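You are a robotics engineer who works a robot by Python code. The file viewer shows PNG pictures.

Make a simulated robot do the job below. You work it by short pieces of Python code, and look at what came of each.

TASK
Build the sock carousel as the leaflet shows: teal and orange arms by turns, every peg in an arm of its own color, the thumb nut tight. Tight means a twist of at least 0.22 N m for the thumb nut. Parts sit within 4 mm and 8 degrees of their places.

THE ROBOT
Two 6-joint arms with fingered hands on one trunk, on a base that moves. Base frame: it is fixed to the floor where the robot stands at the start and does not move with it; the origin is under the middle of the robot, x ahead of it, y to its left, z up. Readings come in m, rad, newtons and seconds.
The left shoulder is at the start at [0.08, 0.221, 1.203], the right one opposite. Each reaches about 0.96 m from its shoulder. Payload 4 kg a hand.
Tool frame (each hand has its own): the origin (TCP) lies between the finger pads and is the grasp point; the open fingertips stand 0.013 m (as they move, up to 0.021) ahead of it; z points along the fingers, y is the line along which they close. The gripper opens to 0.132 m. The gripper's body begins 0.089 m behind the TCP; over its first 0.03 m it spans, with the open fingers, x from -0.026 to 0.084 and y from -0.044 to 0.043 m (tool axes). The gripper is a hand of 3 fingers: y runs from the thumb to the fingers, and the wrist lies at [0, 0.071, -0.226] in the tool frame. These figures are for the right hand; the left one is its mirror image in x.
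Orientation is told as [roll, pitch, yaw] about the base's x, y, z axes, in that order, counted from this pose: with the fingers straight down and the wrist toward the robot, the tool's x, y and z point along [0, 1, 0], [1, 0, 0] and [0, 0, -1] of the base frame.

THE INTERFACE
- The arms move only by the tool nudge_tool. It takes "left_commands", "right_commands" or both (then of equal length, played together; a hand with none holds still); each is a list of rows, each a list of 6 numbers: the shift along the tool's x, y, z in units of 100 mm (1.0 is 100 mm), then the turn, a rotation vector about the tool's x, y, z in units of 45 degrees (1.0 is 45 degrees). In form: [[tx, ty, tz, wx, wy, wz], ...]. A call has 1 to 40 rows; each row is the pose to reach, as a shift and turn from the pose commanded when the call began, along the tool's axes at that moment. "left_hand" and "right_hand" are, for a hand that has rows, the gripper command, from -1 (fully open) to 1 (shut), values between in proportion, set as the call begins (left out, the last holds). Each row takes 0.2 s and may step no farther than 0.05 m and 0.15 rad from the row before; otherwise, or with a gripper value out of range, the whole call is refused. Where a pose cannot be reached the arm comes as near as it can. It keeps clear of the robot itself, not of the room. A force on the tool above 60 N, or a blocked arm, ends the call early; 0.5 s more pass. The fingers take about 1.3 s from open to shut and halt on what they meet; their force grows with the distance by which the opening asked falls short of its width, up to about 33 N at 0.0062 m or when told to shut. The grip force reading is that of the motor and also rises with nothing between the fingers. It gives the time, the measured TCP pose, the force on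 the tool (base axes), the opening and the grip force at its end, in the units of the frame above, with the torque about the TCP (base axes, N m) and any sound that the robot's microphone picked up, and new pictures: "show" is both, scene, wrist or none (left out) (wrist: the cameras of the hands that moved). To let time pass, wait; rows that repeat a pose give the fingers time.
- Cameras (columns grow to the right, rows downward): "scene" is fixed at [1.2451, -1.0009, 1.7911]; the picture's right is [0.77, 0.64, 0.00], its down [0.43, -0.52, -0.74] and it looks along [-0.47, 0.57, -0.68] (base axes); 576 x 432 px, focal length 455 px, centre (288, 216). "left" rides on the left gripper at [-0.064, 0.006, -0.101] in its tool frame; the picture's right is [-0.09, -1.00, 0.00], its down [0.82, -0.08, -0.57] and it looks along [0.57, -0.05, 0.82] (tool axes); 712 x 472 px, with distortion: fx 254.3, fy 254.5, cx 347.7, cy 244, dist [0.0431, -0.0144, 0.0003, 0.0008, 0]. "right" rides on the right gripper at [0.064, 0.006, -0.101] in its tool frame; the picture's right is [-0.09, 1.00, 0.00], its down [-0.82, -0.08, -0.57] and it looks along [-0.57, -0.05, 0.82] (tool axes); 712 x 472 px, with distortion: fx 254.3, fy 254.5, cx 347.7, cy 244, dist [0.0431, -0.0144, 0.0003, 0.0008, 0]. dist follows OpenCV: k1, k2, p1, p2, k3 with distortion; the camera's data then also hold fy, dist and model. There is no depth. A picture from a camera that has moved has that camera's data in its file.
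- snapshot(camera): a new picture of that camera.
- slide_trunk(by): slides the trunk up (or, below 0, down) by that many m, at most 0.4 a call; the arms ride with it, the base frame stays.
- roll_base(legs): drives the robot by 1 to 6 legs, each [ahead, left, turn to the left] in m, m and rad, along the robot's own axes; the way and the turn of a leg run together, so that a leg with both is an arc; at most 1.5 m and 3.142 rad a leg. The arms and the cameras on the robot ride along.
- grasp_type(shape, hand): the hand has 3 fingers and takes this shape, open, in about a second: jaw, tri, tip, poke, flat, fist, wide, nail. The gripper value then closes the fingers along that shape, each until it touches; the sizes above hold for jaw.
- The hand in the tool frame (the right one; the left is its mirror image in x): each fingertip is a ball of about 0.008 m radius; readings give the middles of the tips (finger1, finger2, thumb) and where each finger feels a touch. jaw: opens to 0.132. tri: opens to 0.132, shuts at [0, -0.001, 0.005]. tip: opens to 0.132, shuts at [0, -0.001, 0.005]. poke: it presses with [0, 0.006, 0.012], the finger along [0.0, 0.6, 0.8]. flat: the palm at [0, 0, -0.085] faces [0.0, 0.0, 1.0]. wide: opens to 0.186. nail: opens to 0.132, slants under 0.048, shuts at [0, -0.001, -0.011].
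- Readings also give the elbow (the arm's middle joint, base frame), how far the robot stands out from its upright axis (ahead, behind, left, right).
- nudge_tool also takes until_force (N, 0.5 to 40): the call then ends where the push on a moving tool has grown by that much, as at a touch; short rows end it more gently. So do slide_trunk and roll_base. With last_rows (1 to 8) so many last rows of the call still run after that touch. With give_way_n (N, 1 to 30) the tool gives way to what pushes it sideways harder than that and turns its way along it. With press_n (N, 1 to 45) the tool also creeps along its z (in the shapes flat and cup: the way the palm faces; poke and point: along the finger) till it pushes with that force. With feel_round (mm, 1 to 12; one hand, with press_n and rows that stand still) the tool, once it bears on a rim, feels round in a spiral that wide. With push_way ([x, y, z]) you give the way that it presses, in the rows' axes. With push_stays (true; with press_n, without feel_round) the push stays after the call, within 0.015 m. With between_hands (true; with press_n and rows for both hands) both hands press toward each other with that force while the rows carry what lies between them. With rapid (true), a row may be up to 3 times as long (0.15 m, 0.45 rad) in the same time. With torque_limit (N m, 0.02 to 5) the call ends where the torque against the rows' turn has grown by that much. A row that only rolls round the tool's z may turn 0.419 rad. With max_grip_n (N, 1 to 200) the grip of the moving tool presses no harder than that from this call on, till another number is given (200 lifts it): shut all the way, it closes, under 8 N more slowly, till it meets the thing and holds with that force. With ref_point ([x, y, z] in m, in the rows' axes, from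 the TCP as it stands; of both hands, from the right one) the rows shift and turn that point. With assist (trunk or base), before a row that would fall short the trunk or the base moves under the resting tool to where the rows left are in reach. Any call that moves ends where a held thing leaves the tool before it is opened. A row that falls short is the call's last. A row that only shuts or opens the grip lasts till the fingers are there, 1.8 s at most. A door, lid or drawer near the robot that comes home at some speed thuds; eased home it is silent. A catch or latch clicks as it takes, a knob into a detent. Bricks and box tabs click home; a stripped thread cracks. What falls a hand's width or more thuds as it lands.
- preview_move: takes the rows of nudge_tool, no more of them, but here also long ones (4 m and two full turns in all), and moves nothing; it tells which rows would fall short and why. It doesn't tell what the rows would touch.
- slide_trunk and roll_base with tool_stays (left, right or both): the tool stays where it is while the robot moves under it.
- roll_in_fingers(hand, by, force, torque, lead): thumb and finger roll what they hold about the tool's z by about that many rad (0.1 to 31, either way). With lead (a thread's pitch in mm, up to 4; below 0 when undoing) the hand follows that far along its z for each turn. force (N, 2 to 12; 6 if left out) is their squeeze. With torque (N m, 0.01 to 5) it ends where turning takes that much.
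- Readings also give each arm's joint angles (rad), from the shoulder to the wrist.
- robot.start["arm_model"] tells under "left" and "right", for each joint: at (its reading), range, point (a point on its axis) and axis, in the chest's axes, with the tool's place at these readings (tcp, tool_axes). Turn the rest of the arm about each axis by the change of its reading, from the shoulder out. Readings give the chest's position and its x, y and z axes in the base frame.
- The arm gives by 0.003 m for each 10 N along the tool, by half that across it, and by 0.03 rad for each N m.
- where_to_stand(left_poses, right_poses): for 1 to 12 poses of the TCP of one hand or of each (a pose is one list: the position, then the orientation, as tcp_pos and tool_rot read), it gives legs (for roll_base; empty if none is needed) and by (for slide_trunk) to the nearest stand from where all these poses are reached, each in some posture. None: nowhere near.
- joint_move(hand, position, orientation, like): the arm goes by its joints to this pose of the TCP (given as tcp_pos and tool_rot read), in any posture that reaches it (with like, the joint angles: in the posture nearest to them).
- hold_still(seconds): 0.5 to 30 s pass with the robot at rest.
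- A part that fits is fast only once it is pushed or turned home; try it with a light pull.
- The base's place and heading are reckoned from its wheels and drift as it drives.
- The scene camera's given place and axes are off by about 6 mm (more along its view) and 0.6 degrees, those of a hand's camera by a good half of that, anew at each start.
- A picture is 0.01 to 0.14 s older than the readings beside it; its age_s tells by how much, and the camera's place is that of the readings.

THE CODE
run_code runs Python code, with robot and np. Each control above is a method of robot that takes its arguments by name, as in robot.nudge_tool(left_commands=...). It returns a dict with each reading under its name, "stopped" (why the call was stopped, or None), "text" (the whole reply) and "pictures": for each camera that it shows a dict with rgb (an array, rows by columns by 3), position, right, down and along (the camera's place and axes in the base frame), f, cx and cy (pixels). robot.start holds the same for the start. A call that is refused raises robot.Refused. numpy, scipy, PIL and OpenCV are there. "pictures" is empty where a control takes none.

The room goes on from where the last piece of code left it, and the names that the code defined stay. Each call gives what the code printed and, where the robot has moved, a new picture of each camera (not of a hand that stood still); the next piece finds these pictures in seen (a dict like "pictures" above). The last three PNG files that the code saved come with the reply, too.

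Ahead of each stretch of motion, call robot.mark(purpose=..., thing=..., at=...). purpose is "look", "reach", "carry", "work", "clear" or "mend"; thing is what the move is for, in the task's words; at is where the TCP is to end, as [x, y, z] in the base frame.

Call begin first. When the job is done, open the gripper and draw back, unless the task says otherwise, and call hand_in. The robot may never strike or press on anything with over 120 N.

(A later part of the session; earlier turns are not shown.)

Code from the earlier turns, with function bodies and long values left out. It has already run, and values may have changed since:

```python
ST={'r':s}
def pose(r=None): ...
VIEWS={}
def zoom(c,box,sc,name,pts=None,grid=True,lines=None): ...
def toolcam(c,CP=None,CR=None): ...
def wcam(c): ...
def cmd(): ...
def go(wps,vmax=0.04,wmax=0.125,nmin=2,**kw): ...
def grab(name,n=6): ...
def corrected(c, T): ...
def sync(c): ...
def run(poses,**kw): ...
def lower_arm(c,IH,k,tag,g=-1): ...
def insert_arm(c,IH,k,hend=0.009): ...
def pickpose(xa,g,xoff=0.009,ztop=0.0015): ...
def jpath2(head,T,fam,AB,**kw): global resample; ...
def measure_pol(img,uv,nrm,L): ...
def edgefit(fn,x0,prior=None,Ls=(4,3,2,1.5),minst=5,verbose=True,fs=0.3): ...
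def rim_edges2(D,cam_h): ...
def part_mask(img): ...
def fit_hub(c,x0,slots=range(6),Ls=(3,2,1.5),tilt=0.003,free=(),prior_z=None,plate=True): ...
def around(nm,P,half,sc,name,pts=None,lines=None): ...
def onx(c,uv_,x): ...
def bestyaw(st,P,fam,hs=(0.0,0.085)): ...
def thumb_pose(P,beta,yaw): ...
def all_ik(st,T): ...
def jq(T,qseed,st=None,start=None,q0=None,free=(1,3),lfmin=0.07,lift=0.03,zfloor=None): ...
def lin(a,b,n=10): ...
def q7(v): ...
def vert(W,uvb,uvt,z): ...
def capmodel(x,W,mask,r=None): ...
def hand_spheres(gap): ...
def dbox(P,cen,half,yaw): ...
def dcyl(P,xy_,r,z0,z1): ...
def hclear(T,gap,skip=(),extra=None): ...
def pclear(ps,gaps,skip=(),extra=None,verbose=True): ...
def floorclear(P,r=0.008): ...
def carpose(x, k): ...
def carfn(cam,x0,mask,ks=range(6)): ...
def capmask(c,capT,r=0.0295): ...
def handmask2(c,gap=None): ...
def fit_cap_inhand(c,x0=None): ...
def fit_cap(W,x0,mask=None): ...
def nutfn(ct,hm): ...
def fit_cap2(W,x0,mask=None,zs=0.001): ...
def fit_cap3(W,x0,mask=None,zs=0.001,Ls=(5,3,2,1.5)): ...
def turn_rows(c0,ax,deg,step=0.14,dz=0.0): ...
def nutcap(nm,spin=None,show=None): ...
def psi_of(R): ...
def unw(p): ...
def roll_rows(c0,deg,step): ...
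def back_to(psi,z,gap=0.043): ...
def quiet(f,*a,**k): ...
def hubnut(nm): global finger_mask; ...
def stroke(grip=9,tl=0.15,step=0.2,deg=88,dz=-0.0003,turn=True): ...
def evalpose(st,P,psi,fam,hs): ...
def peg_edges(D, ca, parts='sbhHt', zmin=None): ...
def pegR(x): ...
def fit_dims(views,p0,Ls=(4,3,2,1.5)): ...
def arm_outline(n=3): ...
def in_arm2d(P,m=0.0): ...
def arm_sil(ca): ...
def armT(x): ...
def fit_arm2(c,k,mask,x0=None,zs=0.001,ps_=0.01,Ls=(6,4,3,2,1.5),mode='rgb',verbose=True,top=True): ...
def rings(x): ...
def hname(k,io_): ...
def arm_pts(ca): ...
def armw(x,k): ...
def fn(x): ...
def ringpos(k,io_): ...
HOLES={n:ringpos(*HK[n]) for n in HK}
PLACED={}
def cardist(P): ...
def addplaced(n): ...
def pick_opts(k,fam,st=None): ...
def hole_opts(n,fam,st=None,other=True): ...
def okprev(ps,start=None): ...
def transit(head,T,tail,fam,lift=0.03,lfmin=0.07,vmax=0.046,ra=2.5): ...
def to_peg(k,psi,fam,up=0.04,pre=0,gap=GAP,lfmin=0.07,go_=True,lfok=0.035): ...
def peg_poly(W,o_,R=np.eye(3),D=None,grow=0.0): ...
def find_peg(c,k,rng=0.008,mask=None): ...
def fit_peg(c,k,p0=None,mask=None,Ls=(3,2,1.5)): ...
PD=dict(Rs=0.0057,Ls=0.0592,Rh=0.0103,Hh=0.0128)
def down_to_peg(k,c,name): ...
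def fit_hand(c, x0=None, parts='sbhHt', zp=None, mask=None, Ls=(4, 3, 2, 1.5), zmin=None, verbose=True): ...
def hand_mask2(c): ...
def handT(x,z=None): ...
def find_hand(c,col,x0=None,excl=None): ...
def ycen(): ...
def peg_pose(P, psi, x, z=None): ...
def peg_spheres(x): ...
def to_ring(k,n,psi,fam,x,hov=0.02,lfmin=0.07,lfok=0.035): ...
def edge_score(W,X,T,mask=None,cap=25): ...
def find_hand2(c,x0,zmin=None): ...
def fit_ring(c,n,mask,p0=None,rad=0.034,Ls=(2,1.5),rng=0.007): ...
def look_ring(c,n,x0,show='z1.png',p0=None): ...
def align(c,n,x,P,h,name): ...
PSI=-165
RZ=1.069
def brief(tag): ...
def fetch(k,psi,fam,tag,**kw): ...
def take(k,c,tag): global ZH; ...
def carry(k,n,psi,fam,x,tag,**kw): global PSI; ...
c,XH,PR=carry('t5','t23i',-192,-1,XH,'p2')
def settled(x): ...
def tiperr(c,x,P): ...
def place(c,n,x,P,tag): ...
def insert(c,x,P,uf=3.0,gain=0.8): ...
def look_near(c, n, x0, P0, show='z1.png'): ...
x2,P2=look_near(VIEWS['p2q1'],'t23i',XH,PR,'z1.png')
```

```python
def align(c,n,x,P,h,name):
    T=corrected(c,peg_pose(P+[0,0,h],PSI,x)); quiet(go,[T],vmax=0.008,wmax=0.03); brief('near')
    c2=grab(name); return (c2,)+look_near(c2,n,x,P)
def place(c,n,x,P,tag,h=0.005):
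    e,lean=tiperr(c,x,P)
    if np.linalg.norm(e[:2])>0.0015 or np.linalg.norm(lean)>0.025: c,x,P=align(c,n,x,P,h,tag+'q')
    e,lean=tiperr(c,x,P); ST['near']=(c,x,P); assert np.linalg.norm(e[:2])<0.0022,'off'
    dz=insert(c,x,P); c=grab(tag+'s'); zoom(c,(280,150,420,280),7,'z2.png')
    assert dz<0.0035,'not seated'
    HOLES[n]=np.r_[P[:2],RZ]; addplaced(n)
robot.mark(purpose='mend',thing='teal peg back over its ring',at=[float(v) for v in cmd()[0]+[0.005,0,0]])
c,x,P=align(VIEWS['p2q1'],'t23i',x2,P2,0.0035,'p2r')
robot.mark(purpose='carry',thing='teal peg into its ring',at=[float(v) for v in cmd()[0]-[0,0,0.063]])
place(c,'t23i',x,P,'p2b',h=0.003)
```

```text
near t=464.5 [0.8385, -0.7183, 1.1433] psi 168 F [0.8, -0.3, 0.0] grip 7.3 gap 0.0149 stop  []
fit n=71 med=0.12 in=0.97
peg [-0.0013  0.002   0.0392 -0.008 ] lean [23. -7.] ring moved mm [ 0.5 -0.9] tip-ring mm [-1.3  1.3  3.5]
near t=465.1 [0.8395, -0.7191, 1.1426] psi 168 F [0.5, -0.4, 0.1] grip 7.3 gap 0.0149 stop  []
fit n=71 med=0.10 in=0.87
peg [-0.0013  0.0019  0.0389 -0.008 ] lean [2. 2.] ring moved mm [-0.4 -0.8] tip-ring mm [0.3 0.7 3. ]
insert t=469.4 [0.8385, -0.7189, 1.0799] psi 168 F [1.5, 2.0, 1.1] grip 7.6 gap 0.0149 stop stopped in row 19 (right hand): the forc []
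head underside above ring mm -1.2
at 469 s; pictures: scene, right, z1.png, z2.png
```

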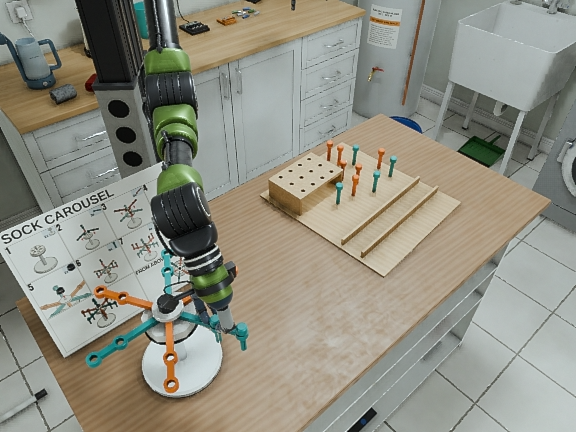

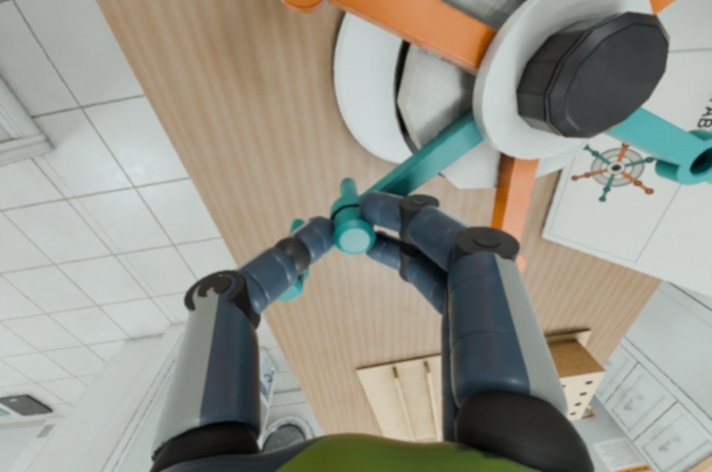

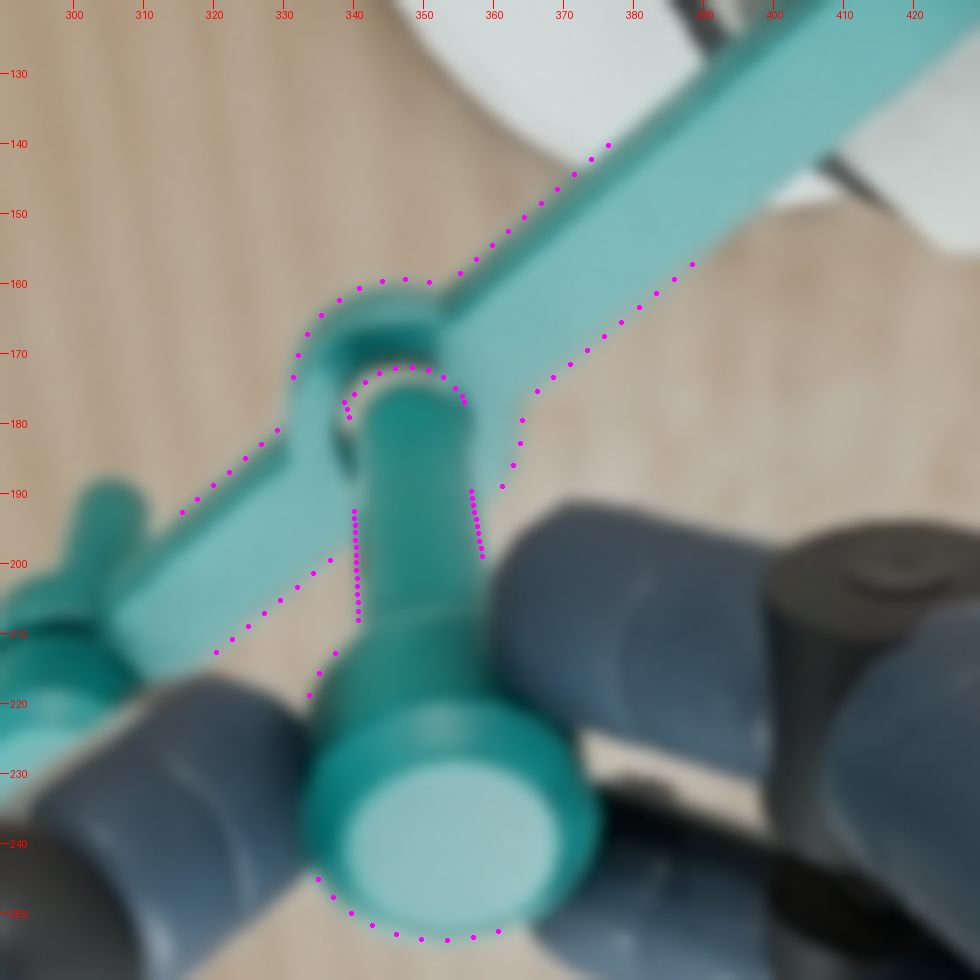

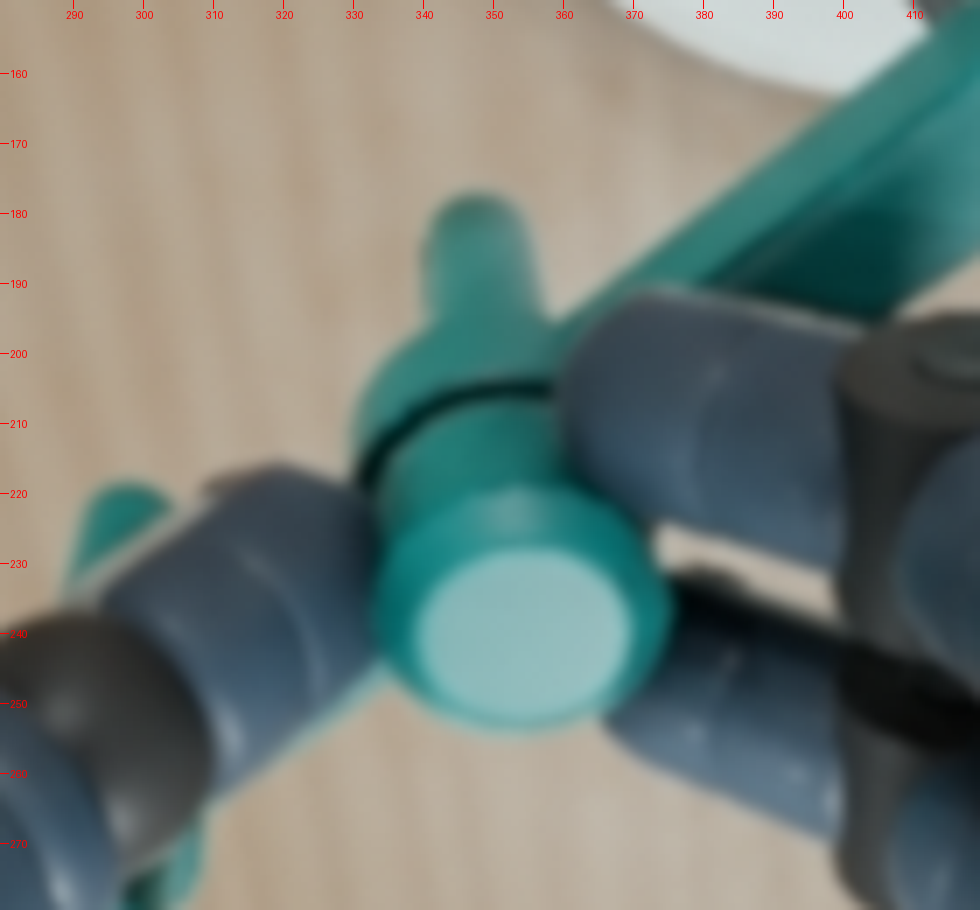

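```python
c=fetch('t3',-86,-1,'p3')
XH=take('t3',c,'p3')
```

```text
rows 20 min clear ('t3', np.float64(0.02330799393100231))
check n=20 err=0.0000 margin=0.33 leaflet=0.070 dq=0.09 qend=[ 0.45  0.18  1.54  0.67 -1.54  1.85]
hover t=475.3 [0.7041, -0.1192, 0.9931] psi -86 F [0.2, -0.5, -0.1] grip 0.1 gap 0.0262 stop  []
fit n=63 med=0.18 in=0.90
peg [ 0.7054 -0.1218] vs map mm [1.6 0.7]
down t=476.9 [0.706, -0.1204, 0.9593] psi -86 F [1.0, 0.0, -0.9] grip 0.0 gap 0.0262 stop  []
fit n=60 med=0.19 in=0.75
peg [ 0.705  -0.1223] error in tool mm [-0.5  0.5] clear ('o5', np.float64(0.009681981052737093))
grip t=478.3 [0.7062, -0.1205, 0.9593] psi -86 F [0.4, -0.3, -0.5] grip 4.5 gap 0.0125 stop  []
[[0.012, 0.0117, 0.0055], [-0.0127, 0.0166, 0.0044], [0.0002, -0.015, 0.0041]] [[0.0063, 0.0083, 0.0053], [-0.0077, 0.0107, 0.0048], [-0.0013, -0.0073, 0.0039]]
fit n=35 med=0.10 in=0.91
ZH 0.0126 [-0.0028  0.0014  0.0305  0.0093] tip [-0.0023 -0.0004  0.0718]
at 478 s; pictures: scene, right, z2.png, z1.png
```

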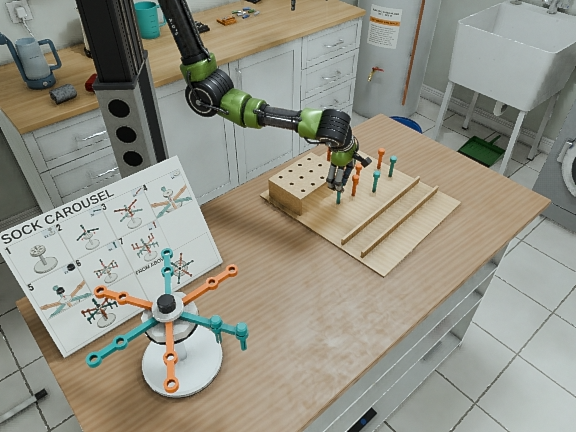

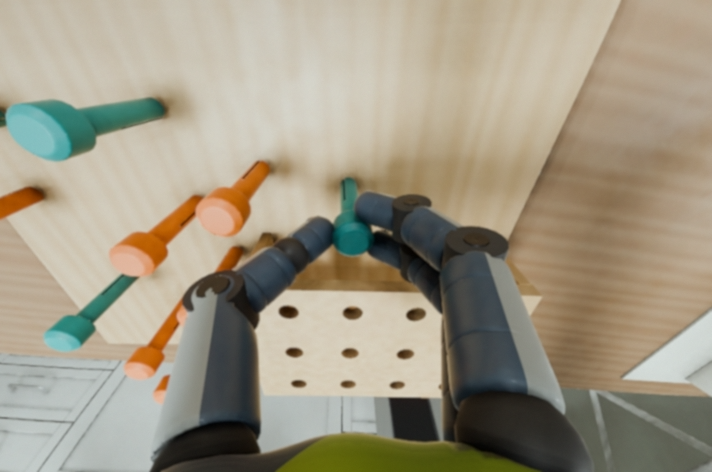

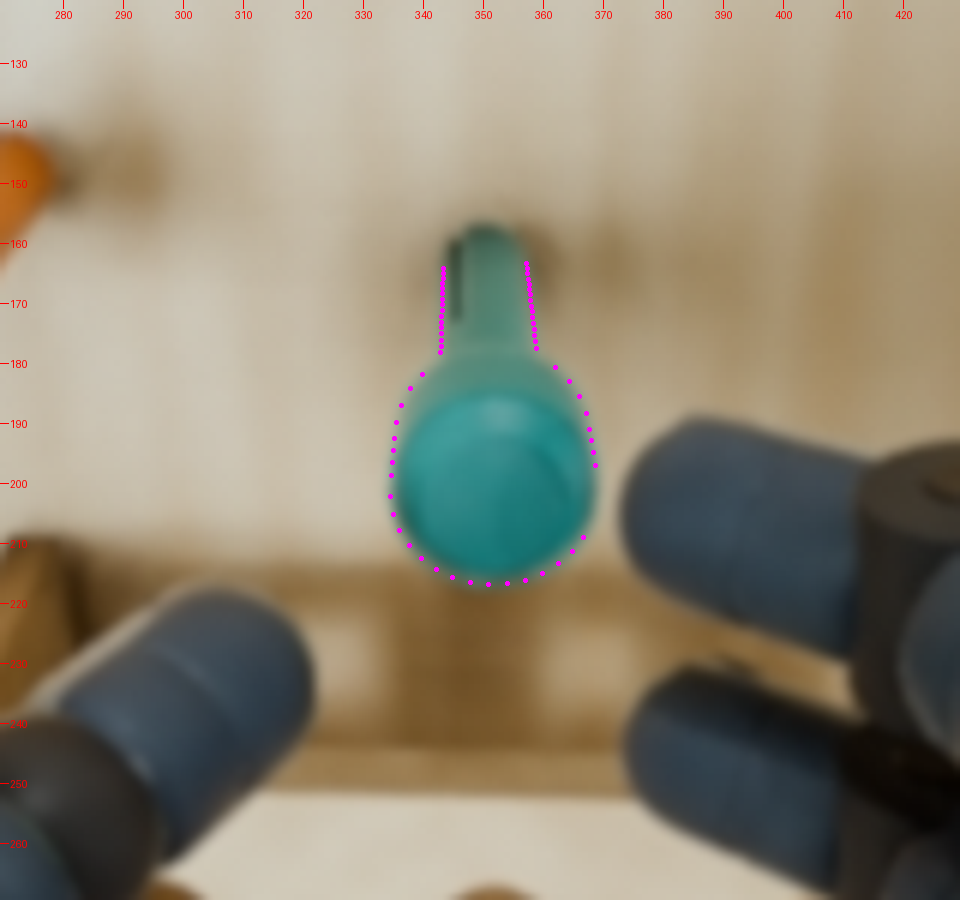

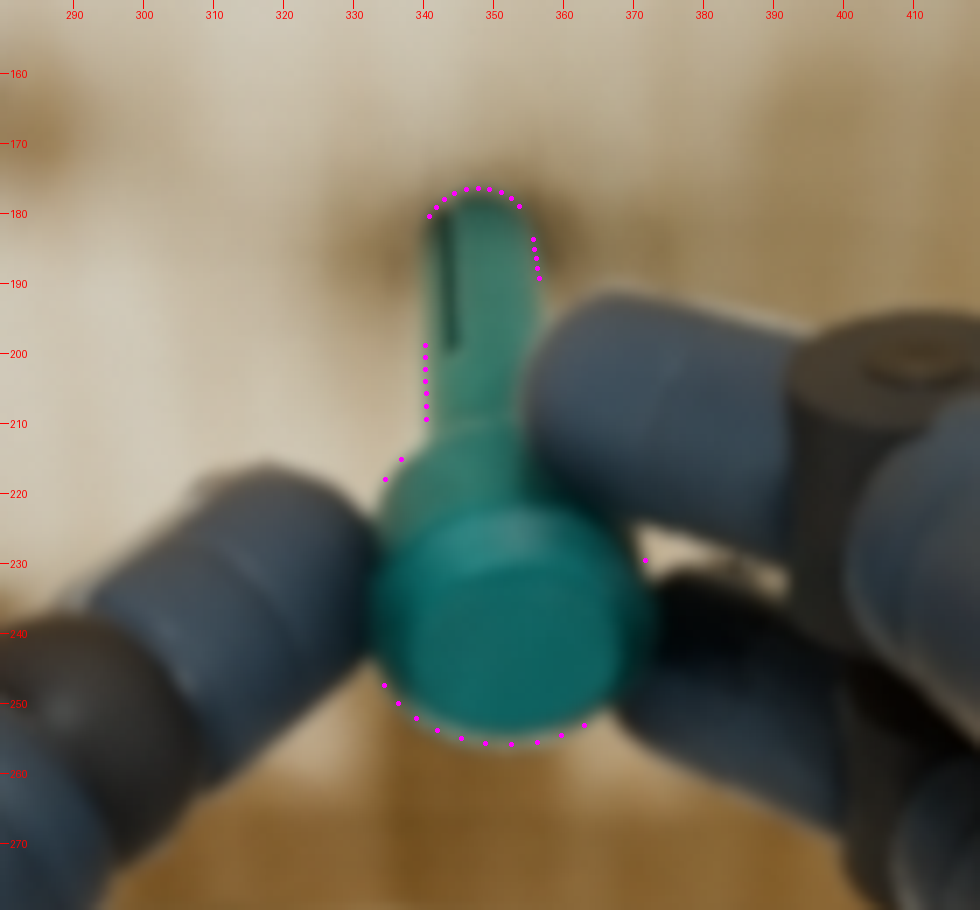

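```python
import inspect
def tips_centre():
    T=np.array(ST['r']['right_fingertips'])[:,:2]; A=2*(T[1:]-T[0]); b=(T[1:]**2).sum(1)-(T[0]**2).sum(); c=np.linalg.solve(A,b); return c,np.linalg.norm(T[0]-c)
print(tips_centre())
def carry(k,n,psi,fam,x,tag,**kw):
    global PSI; PSI=psi
    to_ring(k,n,psi,fam,settled(x),hov=0.014,**kw)
    c=grab(tag+'p'); quiet(sync,c); tc,rr=tips_centre(); print('tips centre mm',(tc*1e3).round(1),round(rr*1e3,1))
    x0=settled(x); x0[0]=tc[0]
    x,P=look_ring(c,n,x0); return c,x,P
c,XH,PR=carry('t3','t263o',-205,-1,XH,'p3')
```

```text
(array([-0.0027,  0.0022]), np.float64(0.017488489235877352))
rows 26 first [('tray', 7), ('tray', 29), ('rack', 38), ('o5', 60), ('o5', 96)] min clear ('car', np.float64(0.014999999999999908))
check n=26 err=0.0000 margin=0.16 leaflet=0.069 dq=0.10 qend=[ 1.71  0.97  0.69  0.36 -1.08  2.55]
hover t=484.8 [0.7291, -0.9042, 1.1538] psi 155 F [-0.1, 0.1, 0.2] grip 6.8 gap 0.0114 stop  []
tips centre mm [-2.2  1.6] 16.8
fit n=41 med=0.10 in=0.88
fit n=57 med=0.37 in=0.67
peg [-0.0028  0.0014  0.0168  0.0091] lean [9. 5.] mrad; ring-map mm [-3.  -2.5] tip-ring mm [ 3.8  2.5 13.8]
at 485 s; pictures: scene, right, z1.png
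```

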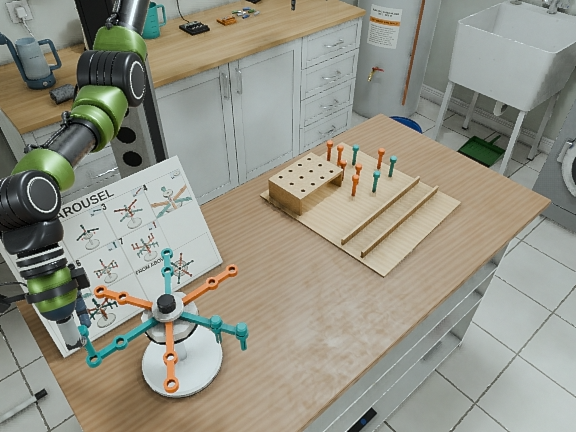

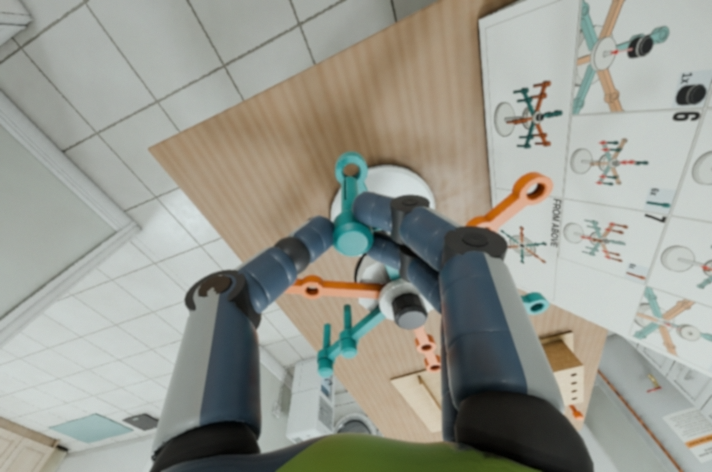

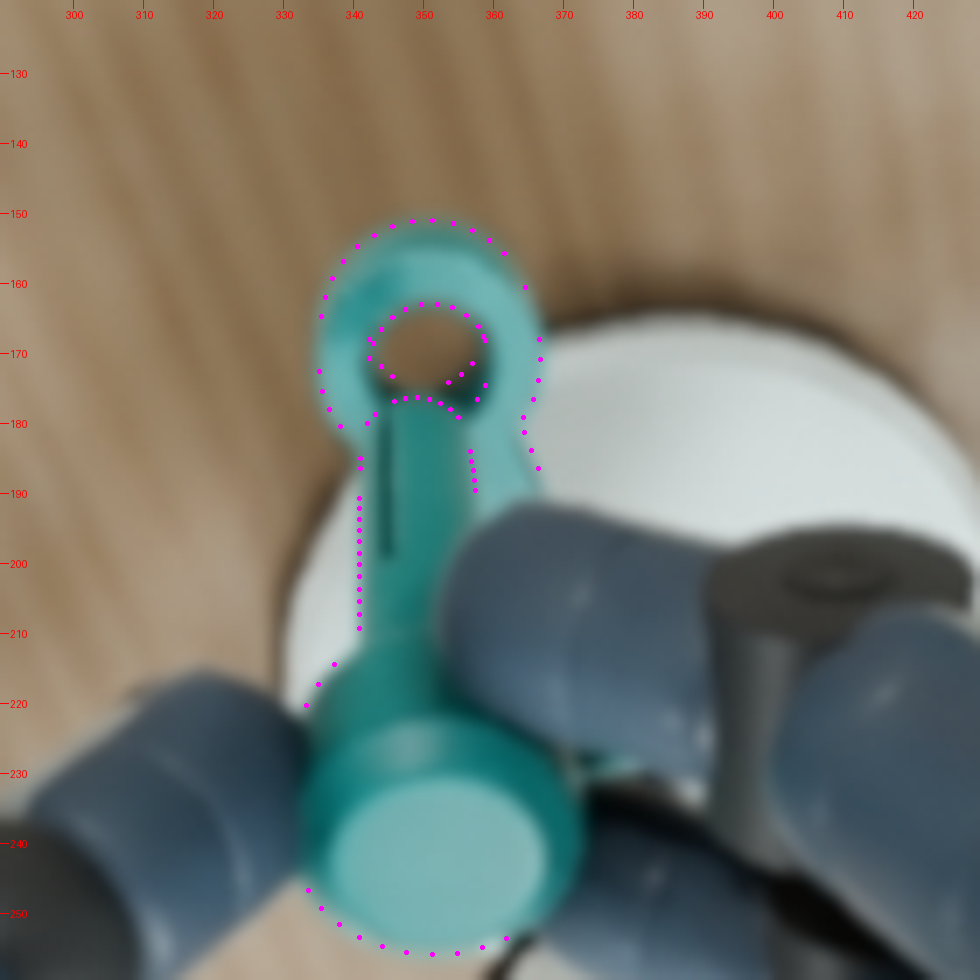

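```python
place(c,'t263o',XH,PR,'p3')
```

```text
near t=485.7 [0.7256, -0.9072, 1.1464] psi 155 F [-0.4, -0.3, 0.2] grip 6.9 gap 0.0114 stop  []
fit n=51 med=0.20 in=0.65
peg [-0.0028  0.0014  0.017   0.0091] lean [-4.  0.] ring moved mm [ 0.1 -1. ] tip-ring mm [0.2 1.  5. ]
Traceback (most recent call last):
  File "code179", line 8, in place
    dz=insert(c,x,P); c=grab(tag+'s'); zoom(c,(280,150,420,280),7,'z2.png')
  File "code177", line 21, in insert
    r=quiet(run,ps,until_force=uf); brief('insert'); und=(pose()[0]+pose()[1]@o_)[2]
  File "code149", line 4, in quiet
    with contextlib.redirect_stdout(io.StringIO()): return f(*a,**k)
                                                           ~^^^^^^^^
  File "code48", line 6, in run
    ST['cmd']=pose(); raise RuntimeError('fell short')
                      ^^^^^^^^^^^^^^^^^^^^^^^^^^^^^^^^
RuntimeError: fell short
at 490 s; pictures: scene, right, z1.png
```

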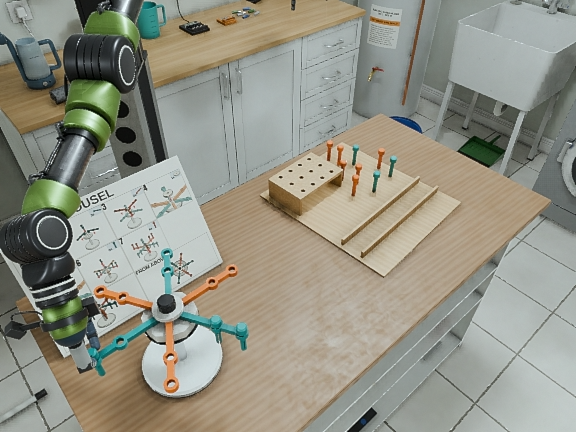

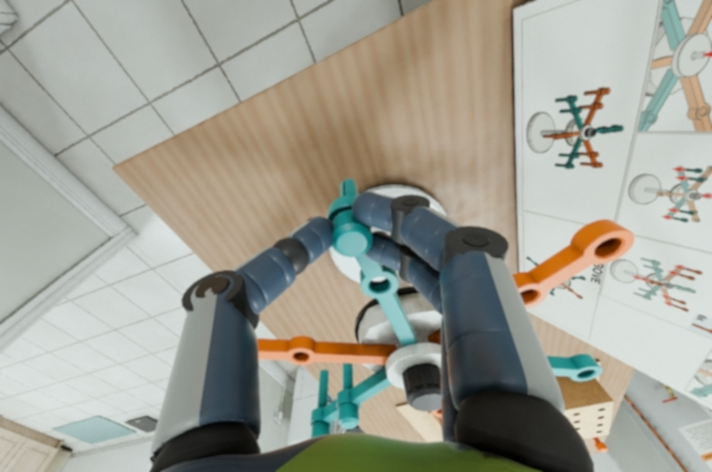

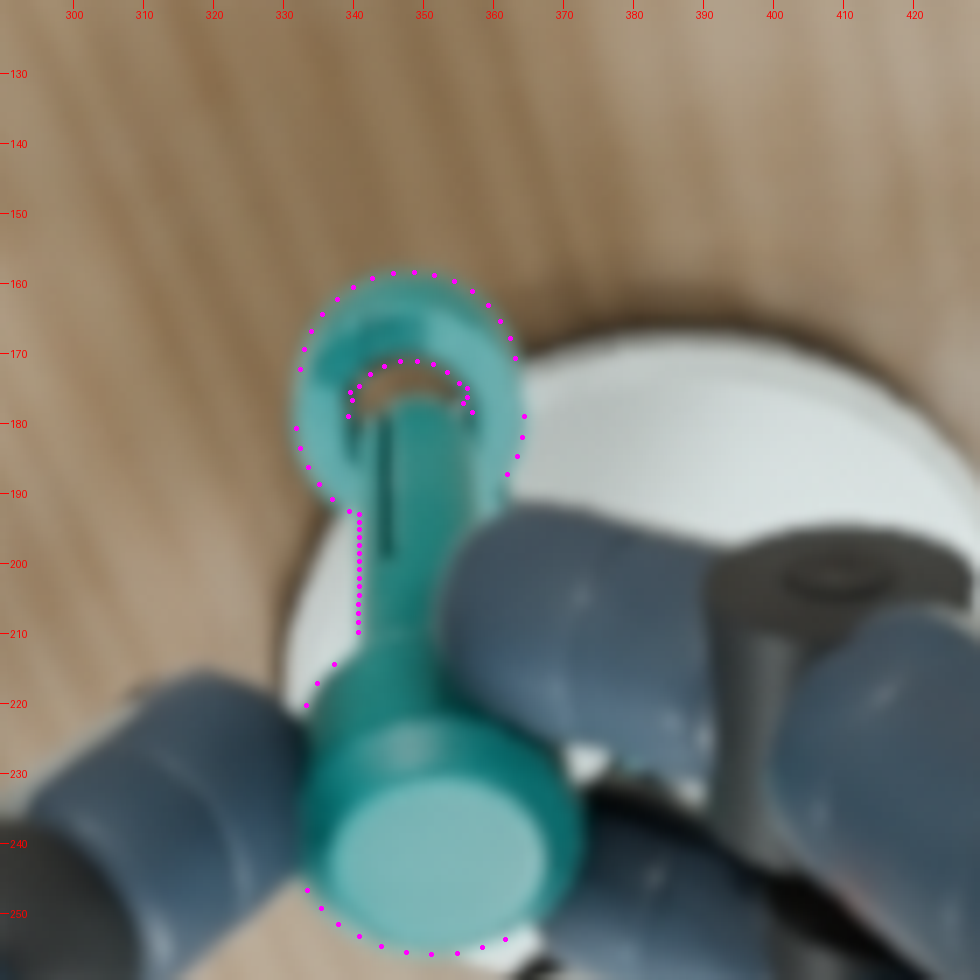

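```python
print(ST['r']['text'])
c=grab('p3s'); zoom(c,(280,150,420,280),7,'z2.png')
print(pose()[0], ST['near'][2])
```

```text
clock: 489.7
left_tcp_pos: [-0.0149, 0.6429, 1.1217]
left_tool_rot: [0.375, -0.34, 0.692]
left_ft_force: [0.1, -0.3, 2.0]
left_moment: [0.03, 0.01, 0.0]
left_finger_gap: 0.1318
left_gripper_force: 0.1
left_shape: jaw
left_fingertips: [[-0.0123, 0.0742, 0.0046], [0.0125, 0.0736, 0.0056], [0.0002, -0.075, 0.0043]]
left_joint angles: [0.714, 0.611, 0.0, 1.243, -0.503, -1.885, -0.742]
left_elbow: [0.0008, 0.2399, 1.2848]
right_tcp_pos: [0.7238, -0.9064, 1.0817]
right_tool_rot: [-0.01, -0.013, 2.7]
right_ft_force: [1.3, -0.1, -0.8]
right_moment: [0.01, 0.01, -0.01]
right_finger_gap: 0.0137
right_gripper_force: 7.2
right_shape: tip
right_fingertips: [[0.0117, 0.011, 0.0046], [-0.0122, 0.015, 0.005], [-0.0005, -0.0149, 0.0029]]
right_touch: [[0.0059, 0.0082, 0.0042], [-0.0091, 0.0104, 0.0041], [-0.0006, -0.0093, 0.0042]]
right_joint angles: [1.726, 1.075, 0.0, 0.258, 0.483, -0.782, 2.367]
right_elbow: [0.4758, -0.6154, 1.4251]
right hand out of reach, approached as far as the arm can: row 18 (row 18: the arm is stretched; short by 0.003 m and 0.0 rad)
right joints allow a turn about the tool's z of: [0.349, 0.0]
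trunk travel left (down, up): [-0.822, 0.018]
robot x, y, heading: [0.0706, -0.2211, 0.755]
stands out: [0.616, 0.29, 0.704, 1.008]
chest position: [0.0719, -0.2195, 1.5719]
chest axes: [[0.7265, 0.6872, -0.0013], [-0.6872, 0.7265, 0.001], [0.0017, 0.0002, 1.0]]
[ 0.7238 -0.9064  1.0817] [ 0.7245 -0.905   1.069 ]
at 490 s; pictures: z2.png
```

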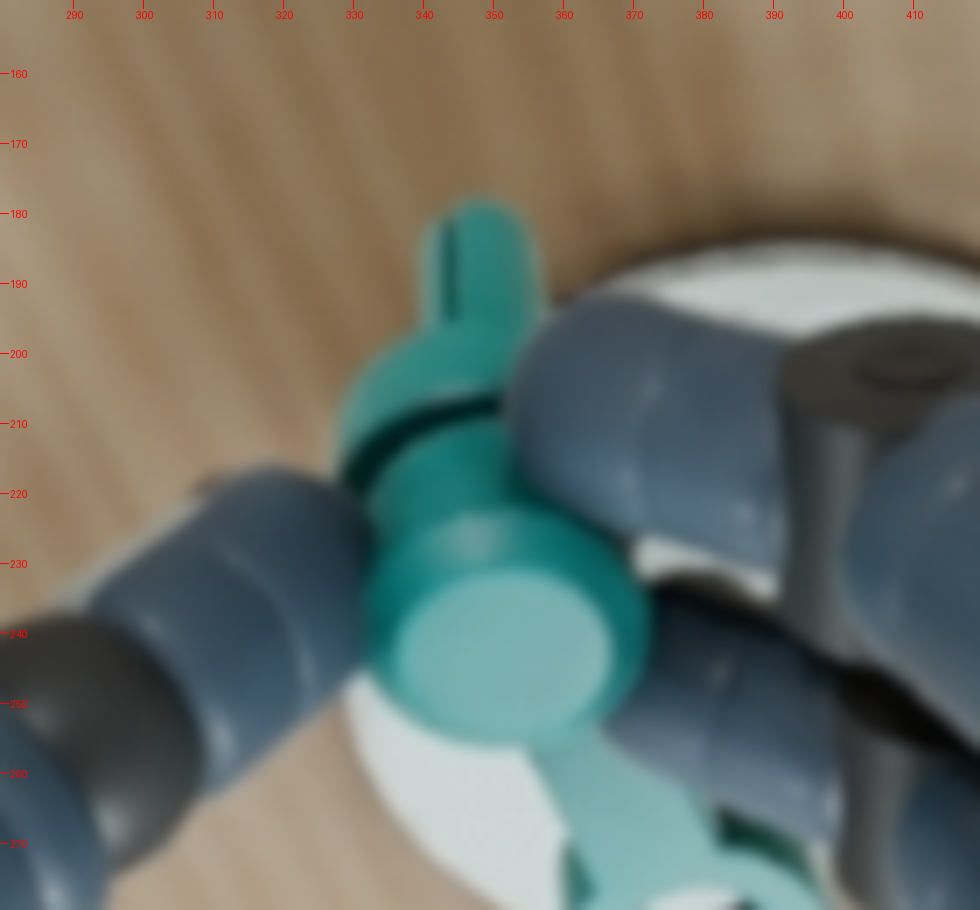

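```python
HOLES['t263o']=np.r_[ST['near'][2][:2],RZ]; addplaced('t263o'); print(PLACED.keys())
pick_opts('t1',-1); hole_opts('t263i',-1)
print(cmd()[0],psi_of(cmd()[1]))
ps=to_peg('t1',-93,-1,up=0.045,pre=1,go_=False)
```

```text
dict_keys(['t23o', 't23i', 't263o'])
t1 -88(130) m0.54 o2 33 | -98(140) m0.65 o2 29 | -108(150) m0.51 o2 25 | -118(160) m0.30 o2 21
t263i -169(120) m0.16 q4 0.53 lf139 nb19 | -179(130) m0.17 q4 0.67 lf122 nb23 | -189(140) m0.18 q4 0.77 lf110 nb27 | -199(150) m0.19 q4 0.84 lf102 nb31 | -209(160) m0.21 q4 0.88 lf96 nb31
[ 0.7238 -0.9064  1.0817] 154.6986046853223
rows 30 min clear ('t1', np.float64(0.023307993931002316))
check n=30 err=0.0001 margin=0.14 leaflet=0.120 dq=0.18 qend=[ 0.12  0.64  0.82  0.6  -1.06  2.07]
at 490 s; pictures: scene
```

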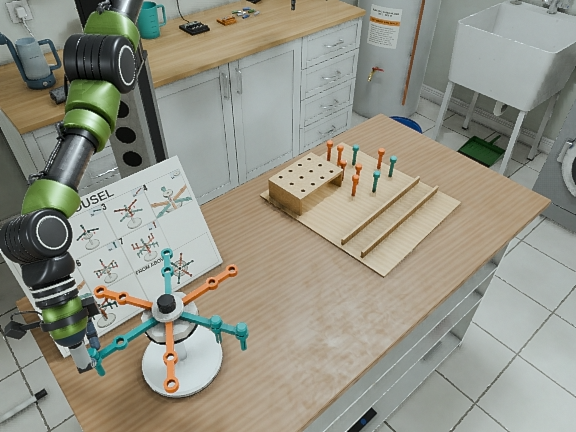

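```python
c=fetch('t1',-93,-1,'p4')
```

```text
rows 30 min clear ('t1', np.float64(0.023307993931002316))
check n=30 err=0.0001 margin=0.14 leaflet=0.120 dq=0.18 qend=[ 0.12  0.64  0.82  0.6  -1.06  2.07]
hover t=497.9 [0.7596, 0.0945, 0.9939] psi -93 F [-0.9, -0.1, 0.3] grip 0.1 gap 0.0266 stop  []
fit n=66 med=0.16 in=1.00
peg [0.7565 0.093 ] vs map mm [-3.  1.]
at 498 s; pictures: scene, right, z2.png
```

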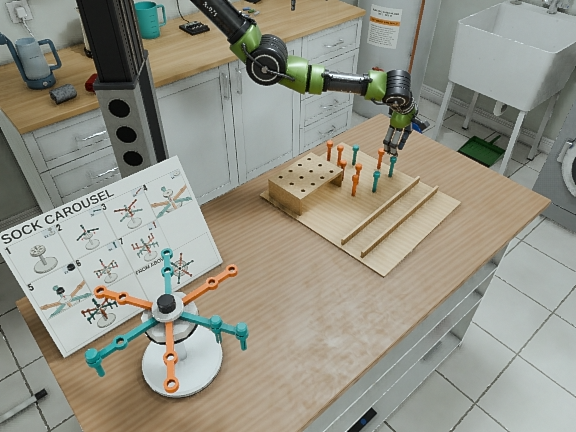

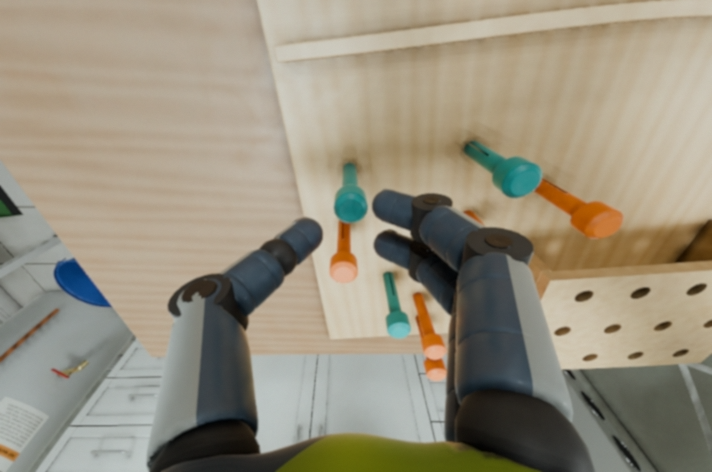

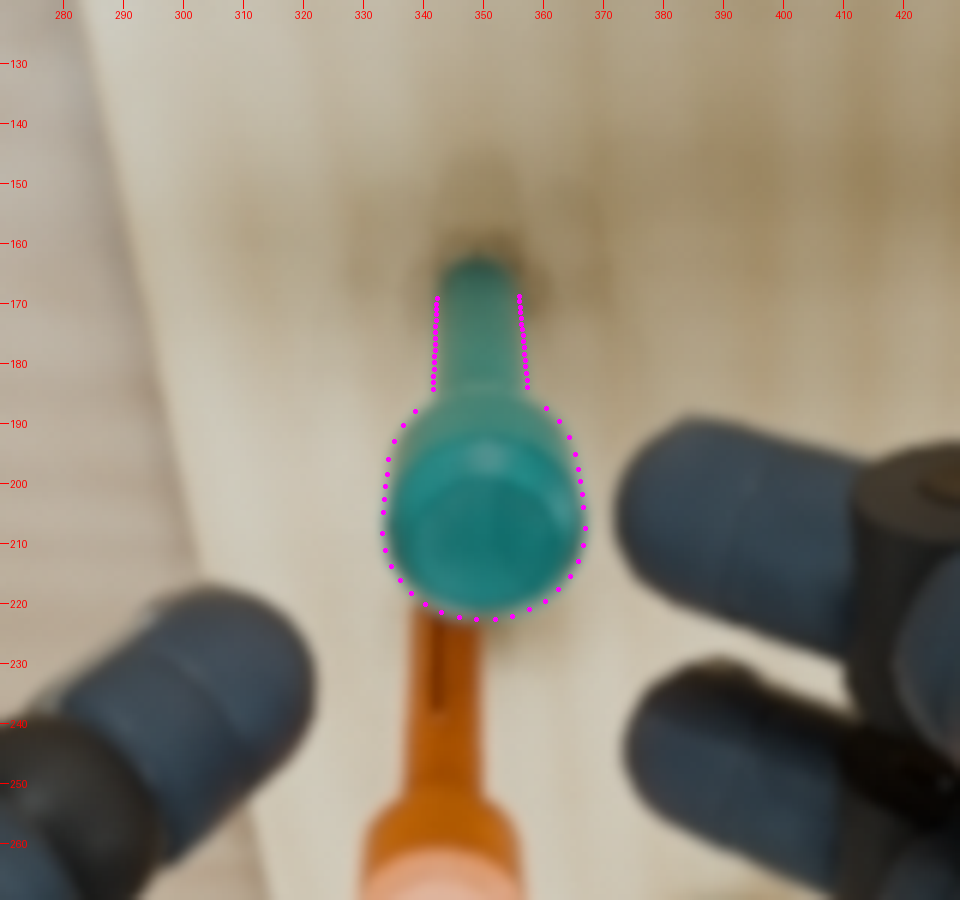

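```python
XH=take('t1',c,'p4'); print(tips_centre())
```

```text
down t=499.2 [0.7563, 0.0952, 0.9613] psi -93 F [0.1, -0.1, -0.3] grip 0.0 gap 0.0266 stop  []
fit n=61 med=0.23 in=0.95
peg [0.7573 0.0926] error in tool mm [0.8 0.3] clear ('o2', np.float64(0.028748455099839053))
grip t=500.2 [0.7563, 0.0949, 0.961] psi -93 F [-1.0, -0.9, 0.5] grip 7.1 gap 0.0146 stop  []
[[0.0124, 0.0142, 0.0056], [-0.012, 0.0142, 0.0048], [-0.0003, -0.0157, 0.0038]] [[0.0062, 0.0103, 0.0044], [-0.0074, 0.009, 0.0055], [-0.0005, -0.0091, 0.0039]]
fit n=51 med=0.12 in=1.00
ZH 0.0126 [-0.0004  0.0008 -0.0035  0.003 ] tip [-0.0002  0.001   0.0718]
(array([0.0002, 0.0017]), np.float64(0.017441950711215657))
at 500 s; pictures: scene, right, z1.png
```

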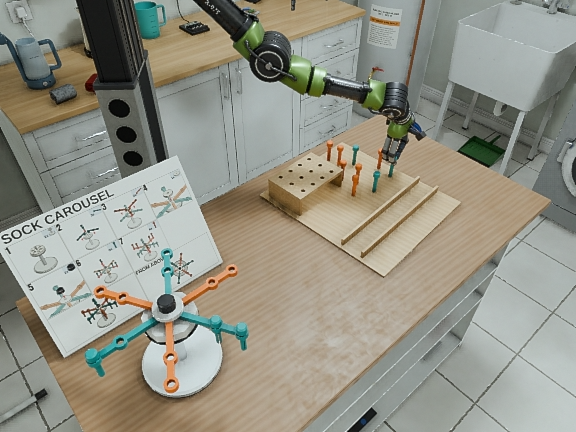

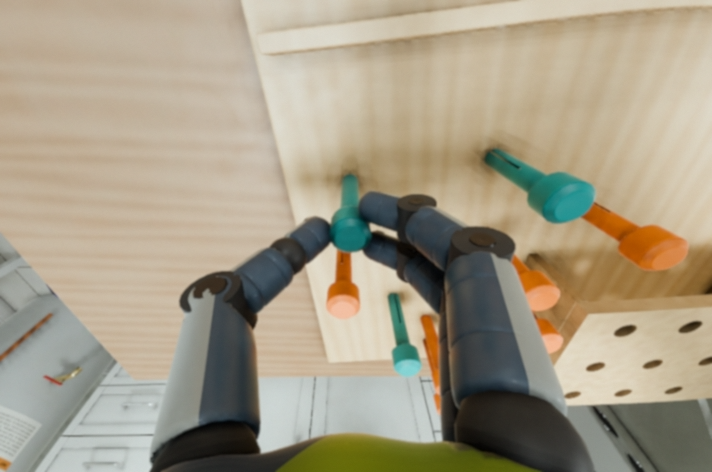

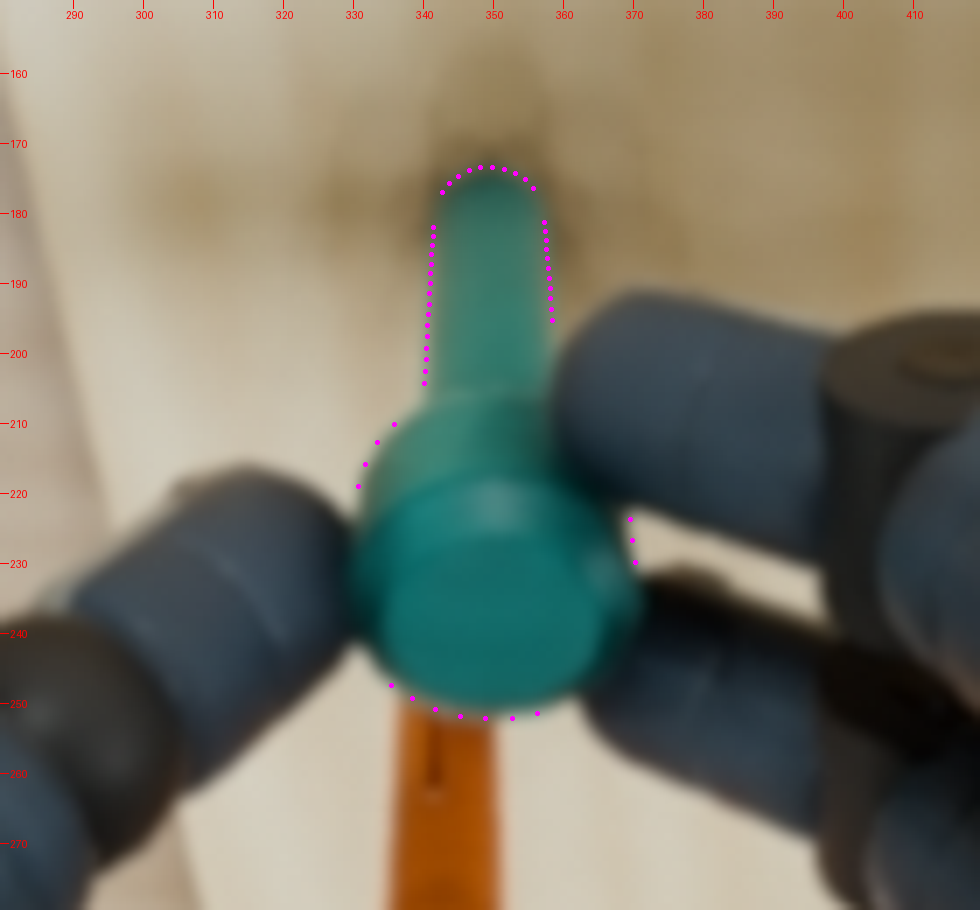

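```python
HOLES['t263i']=HOLES['t263i']+[-0.0015,-0.002,0]
c,XH,PR=carry('t1','t263i',-192,-1,XH,'p4')
```

```text
rows 30 first [('tray', 7), ('tray', 29), ('o2', 33), ('o2', 57), ('t2', 72)] min clear ('car', np.float64(0.014999999999999908))
check n=30 err=0.0001 margin=0.18 leaflet=0.089 dq=0.15 qend=[ 1.69  0.81  0.98  0.47 -1.26  2.4 ]
hover t=507.6 [0.7331, -0.8562, 1.1547] psi 168 F [0.4, -0.1, -0.5] grip 7.0 gap 0.0137 stop  []
tips centre mm [0.2 2.2] 17.1
fit n=50 med=0.08 in=0.96
fit n=57 med=0.26 in=0.89
peg [-0.0004  0.0011  0.0337 -0.    ] lean [-49.  14.] mrad; ring-map mm [-0.7  1.5] tip-ring mm [ 4.4 -3.2 14.2]
at 508 s; pictures: scene, right, z1.png
```

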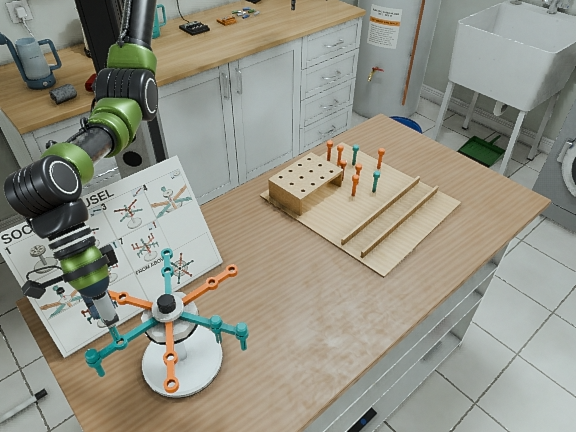

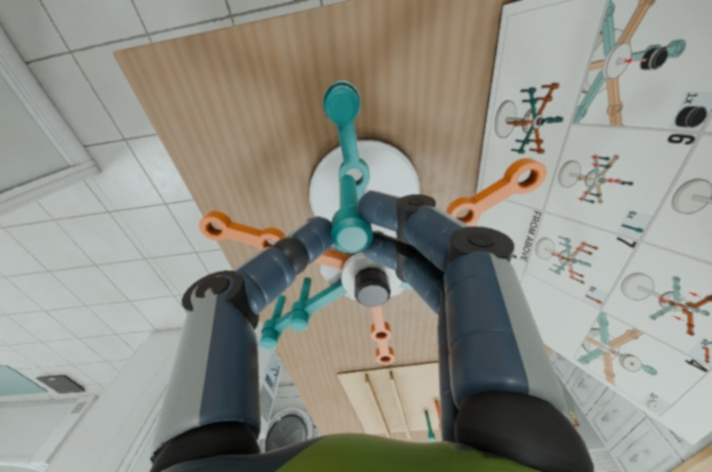

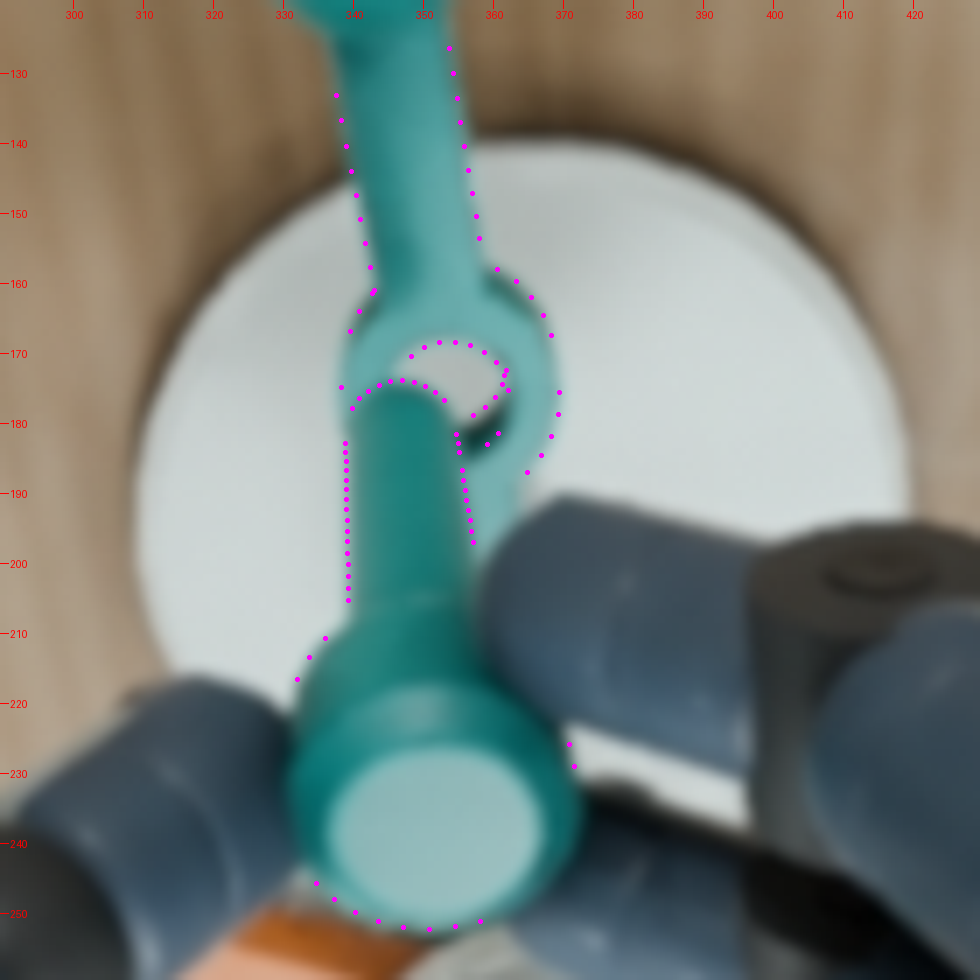

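```python
place(c,'t263i',XH,PR,'p4')
```

```text
near t=508.9 [0.7319, -0.854, 1.1436] psi 168 F [0.0, -0.3, -0.7] grip 7.0 gap 0.0121 stop  []
fit n=57 med=0.18 in=0.81
peg [-0.0004  0.0009 -0.0051 -0.    ] lean [40. -9.] ring moved mm [ 0.3 -0.7] tip-ring mm [-2.5  1.2  5. ]
Traceback (most recent call last):
  File "code190", line 1, in <module>
    place(c,'t263i',XH,PR,'p4')
    ~~~~~^^^^^^^^^^^^^^^^^^^^^^
  File "code179", line 7, in place
    e,lean=tiperr(c,x,P); ST['near']=(c,x,P); assert np.linalg.norm(e[:2])<0.0022,'off'
                                                     ^^^^^^^^^^^^^^^^^^^^^^^^^^^^
AssertionError: off
at 509 s; pictures: scene, right, z1.png
```

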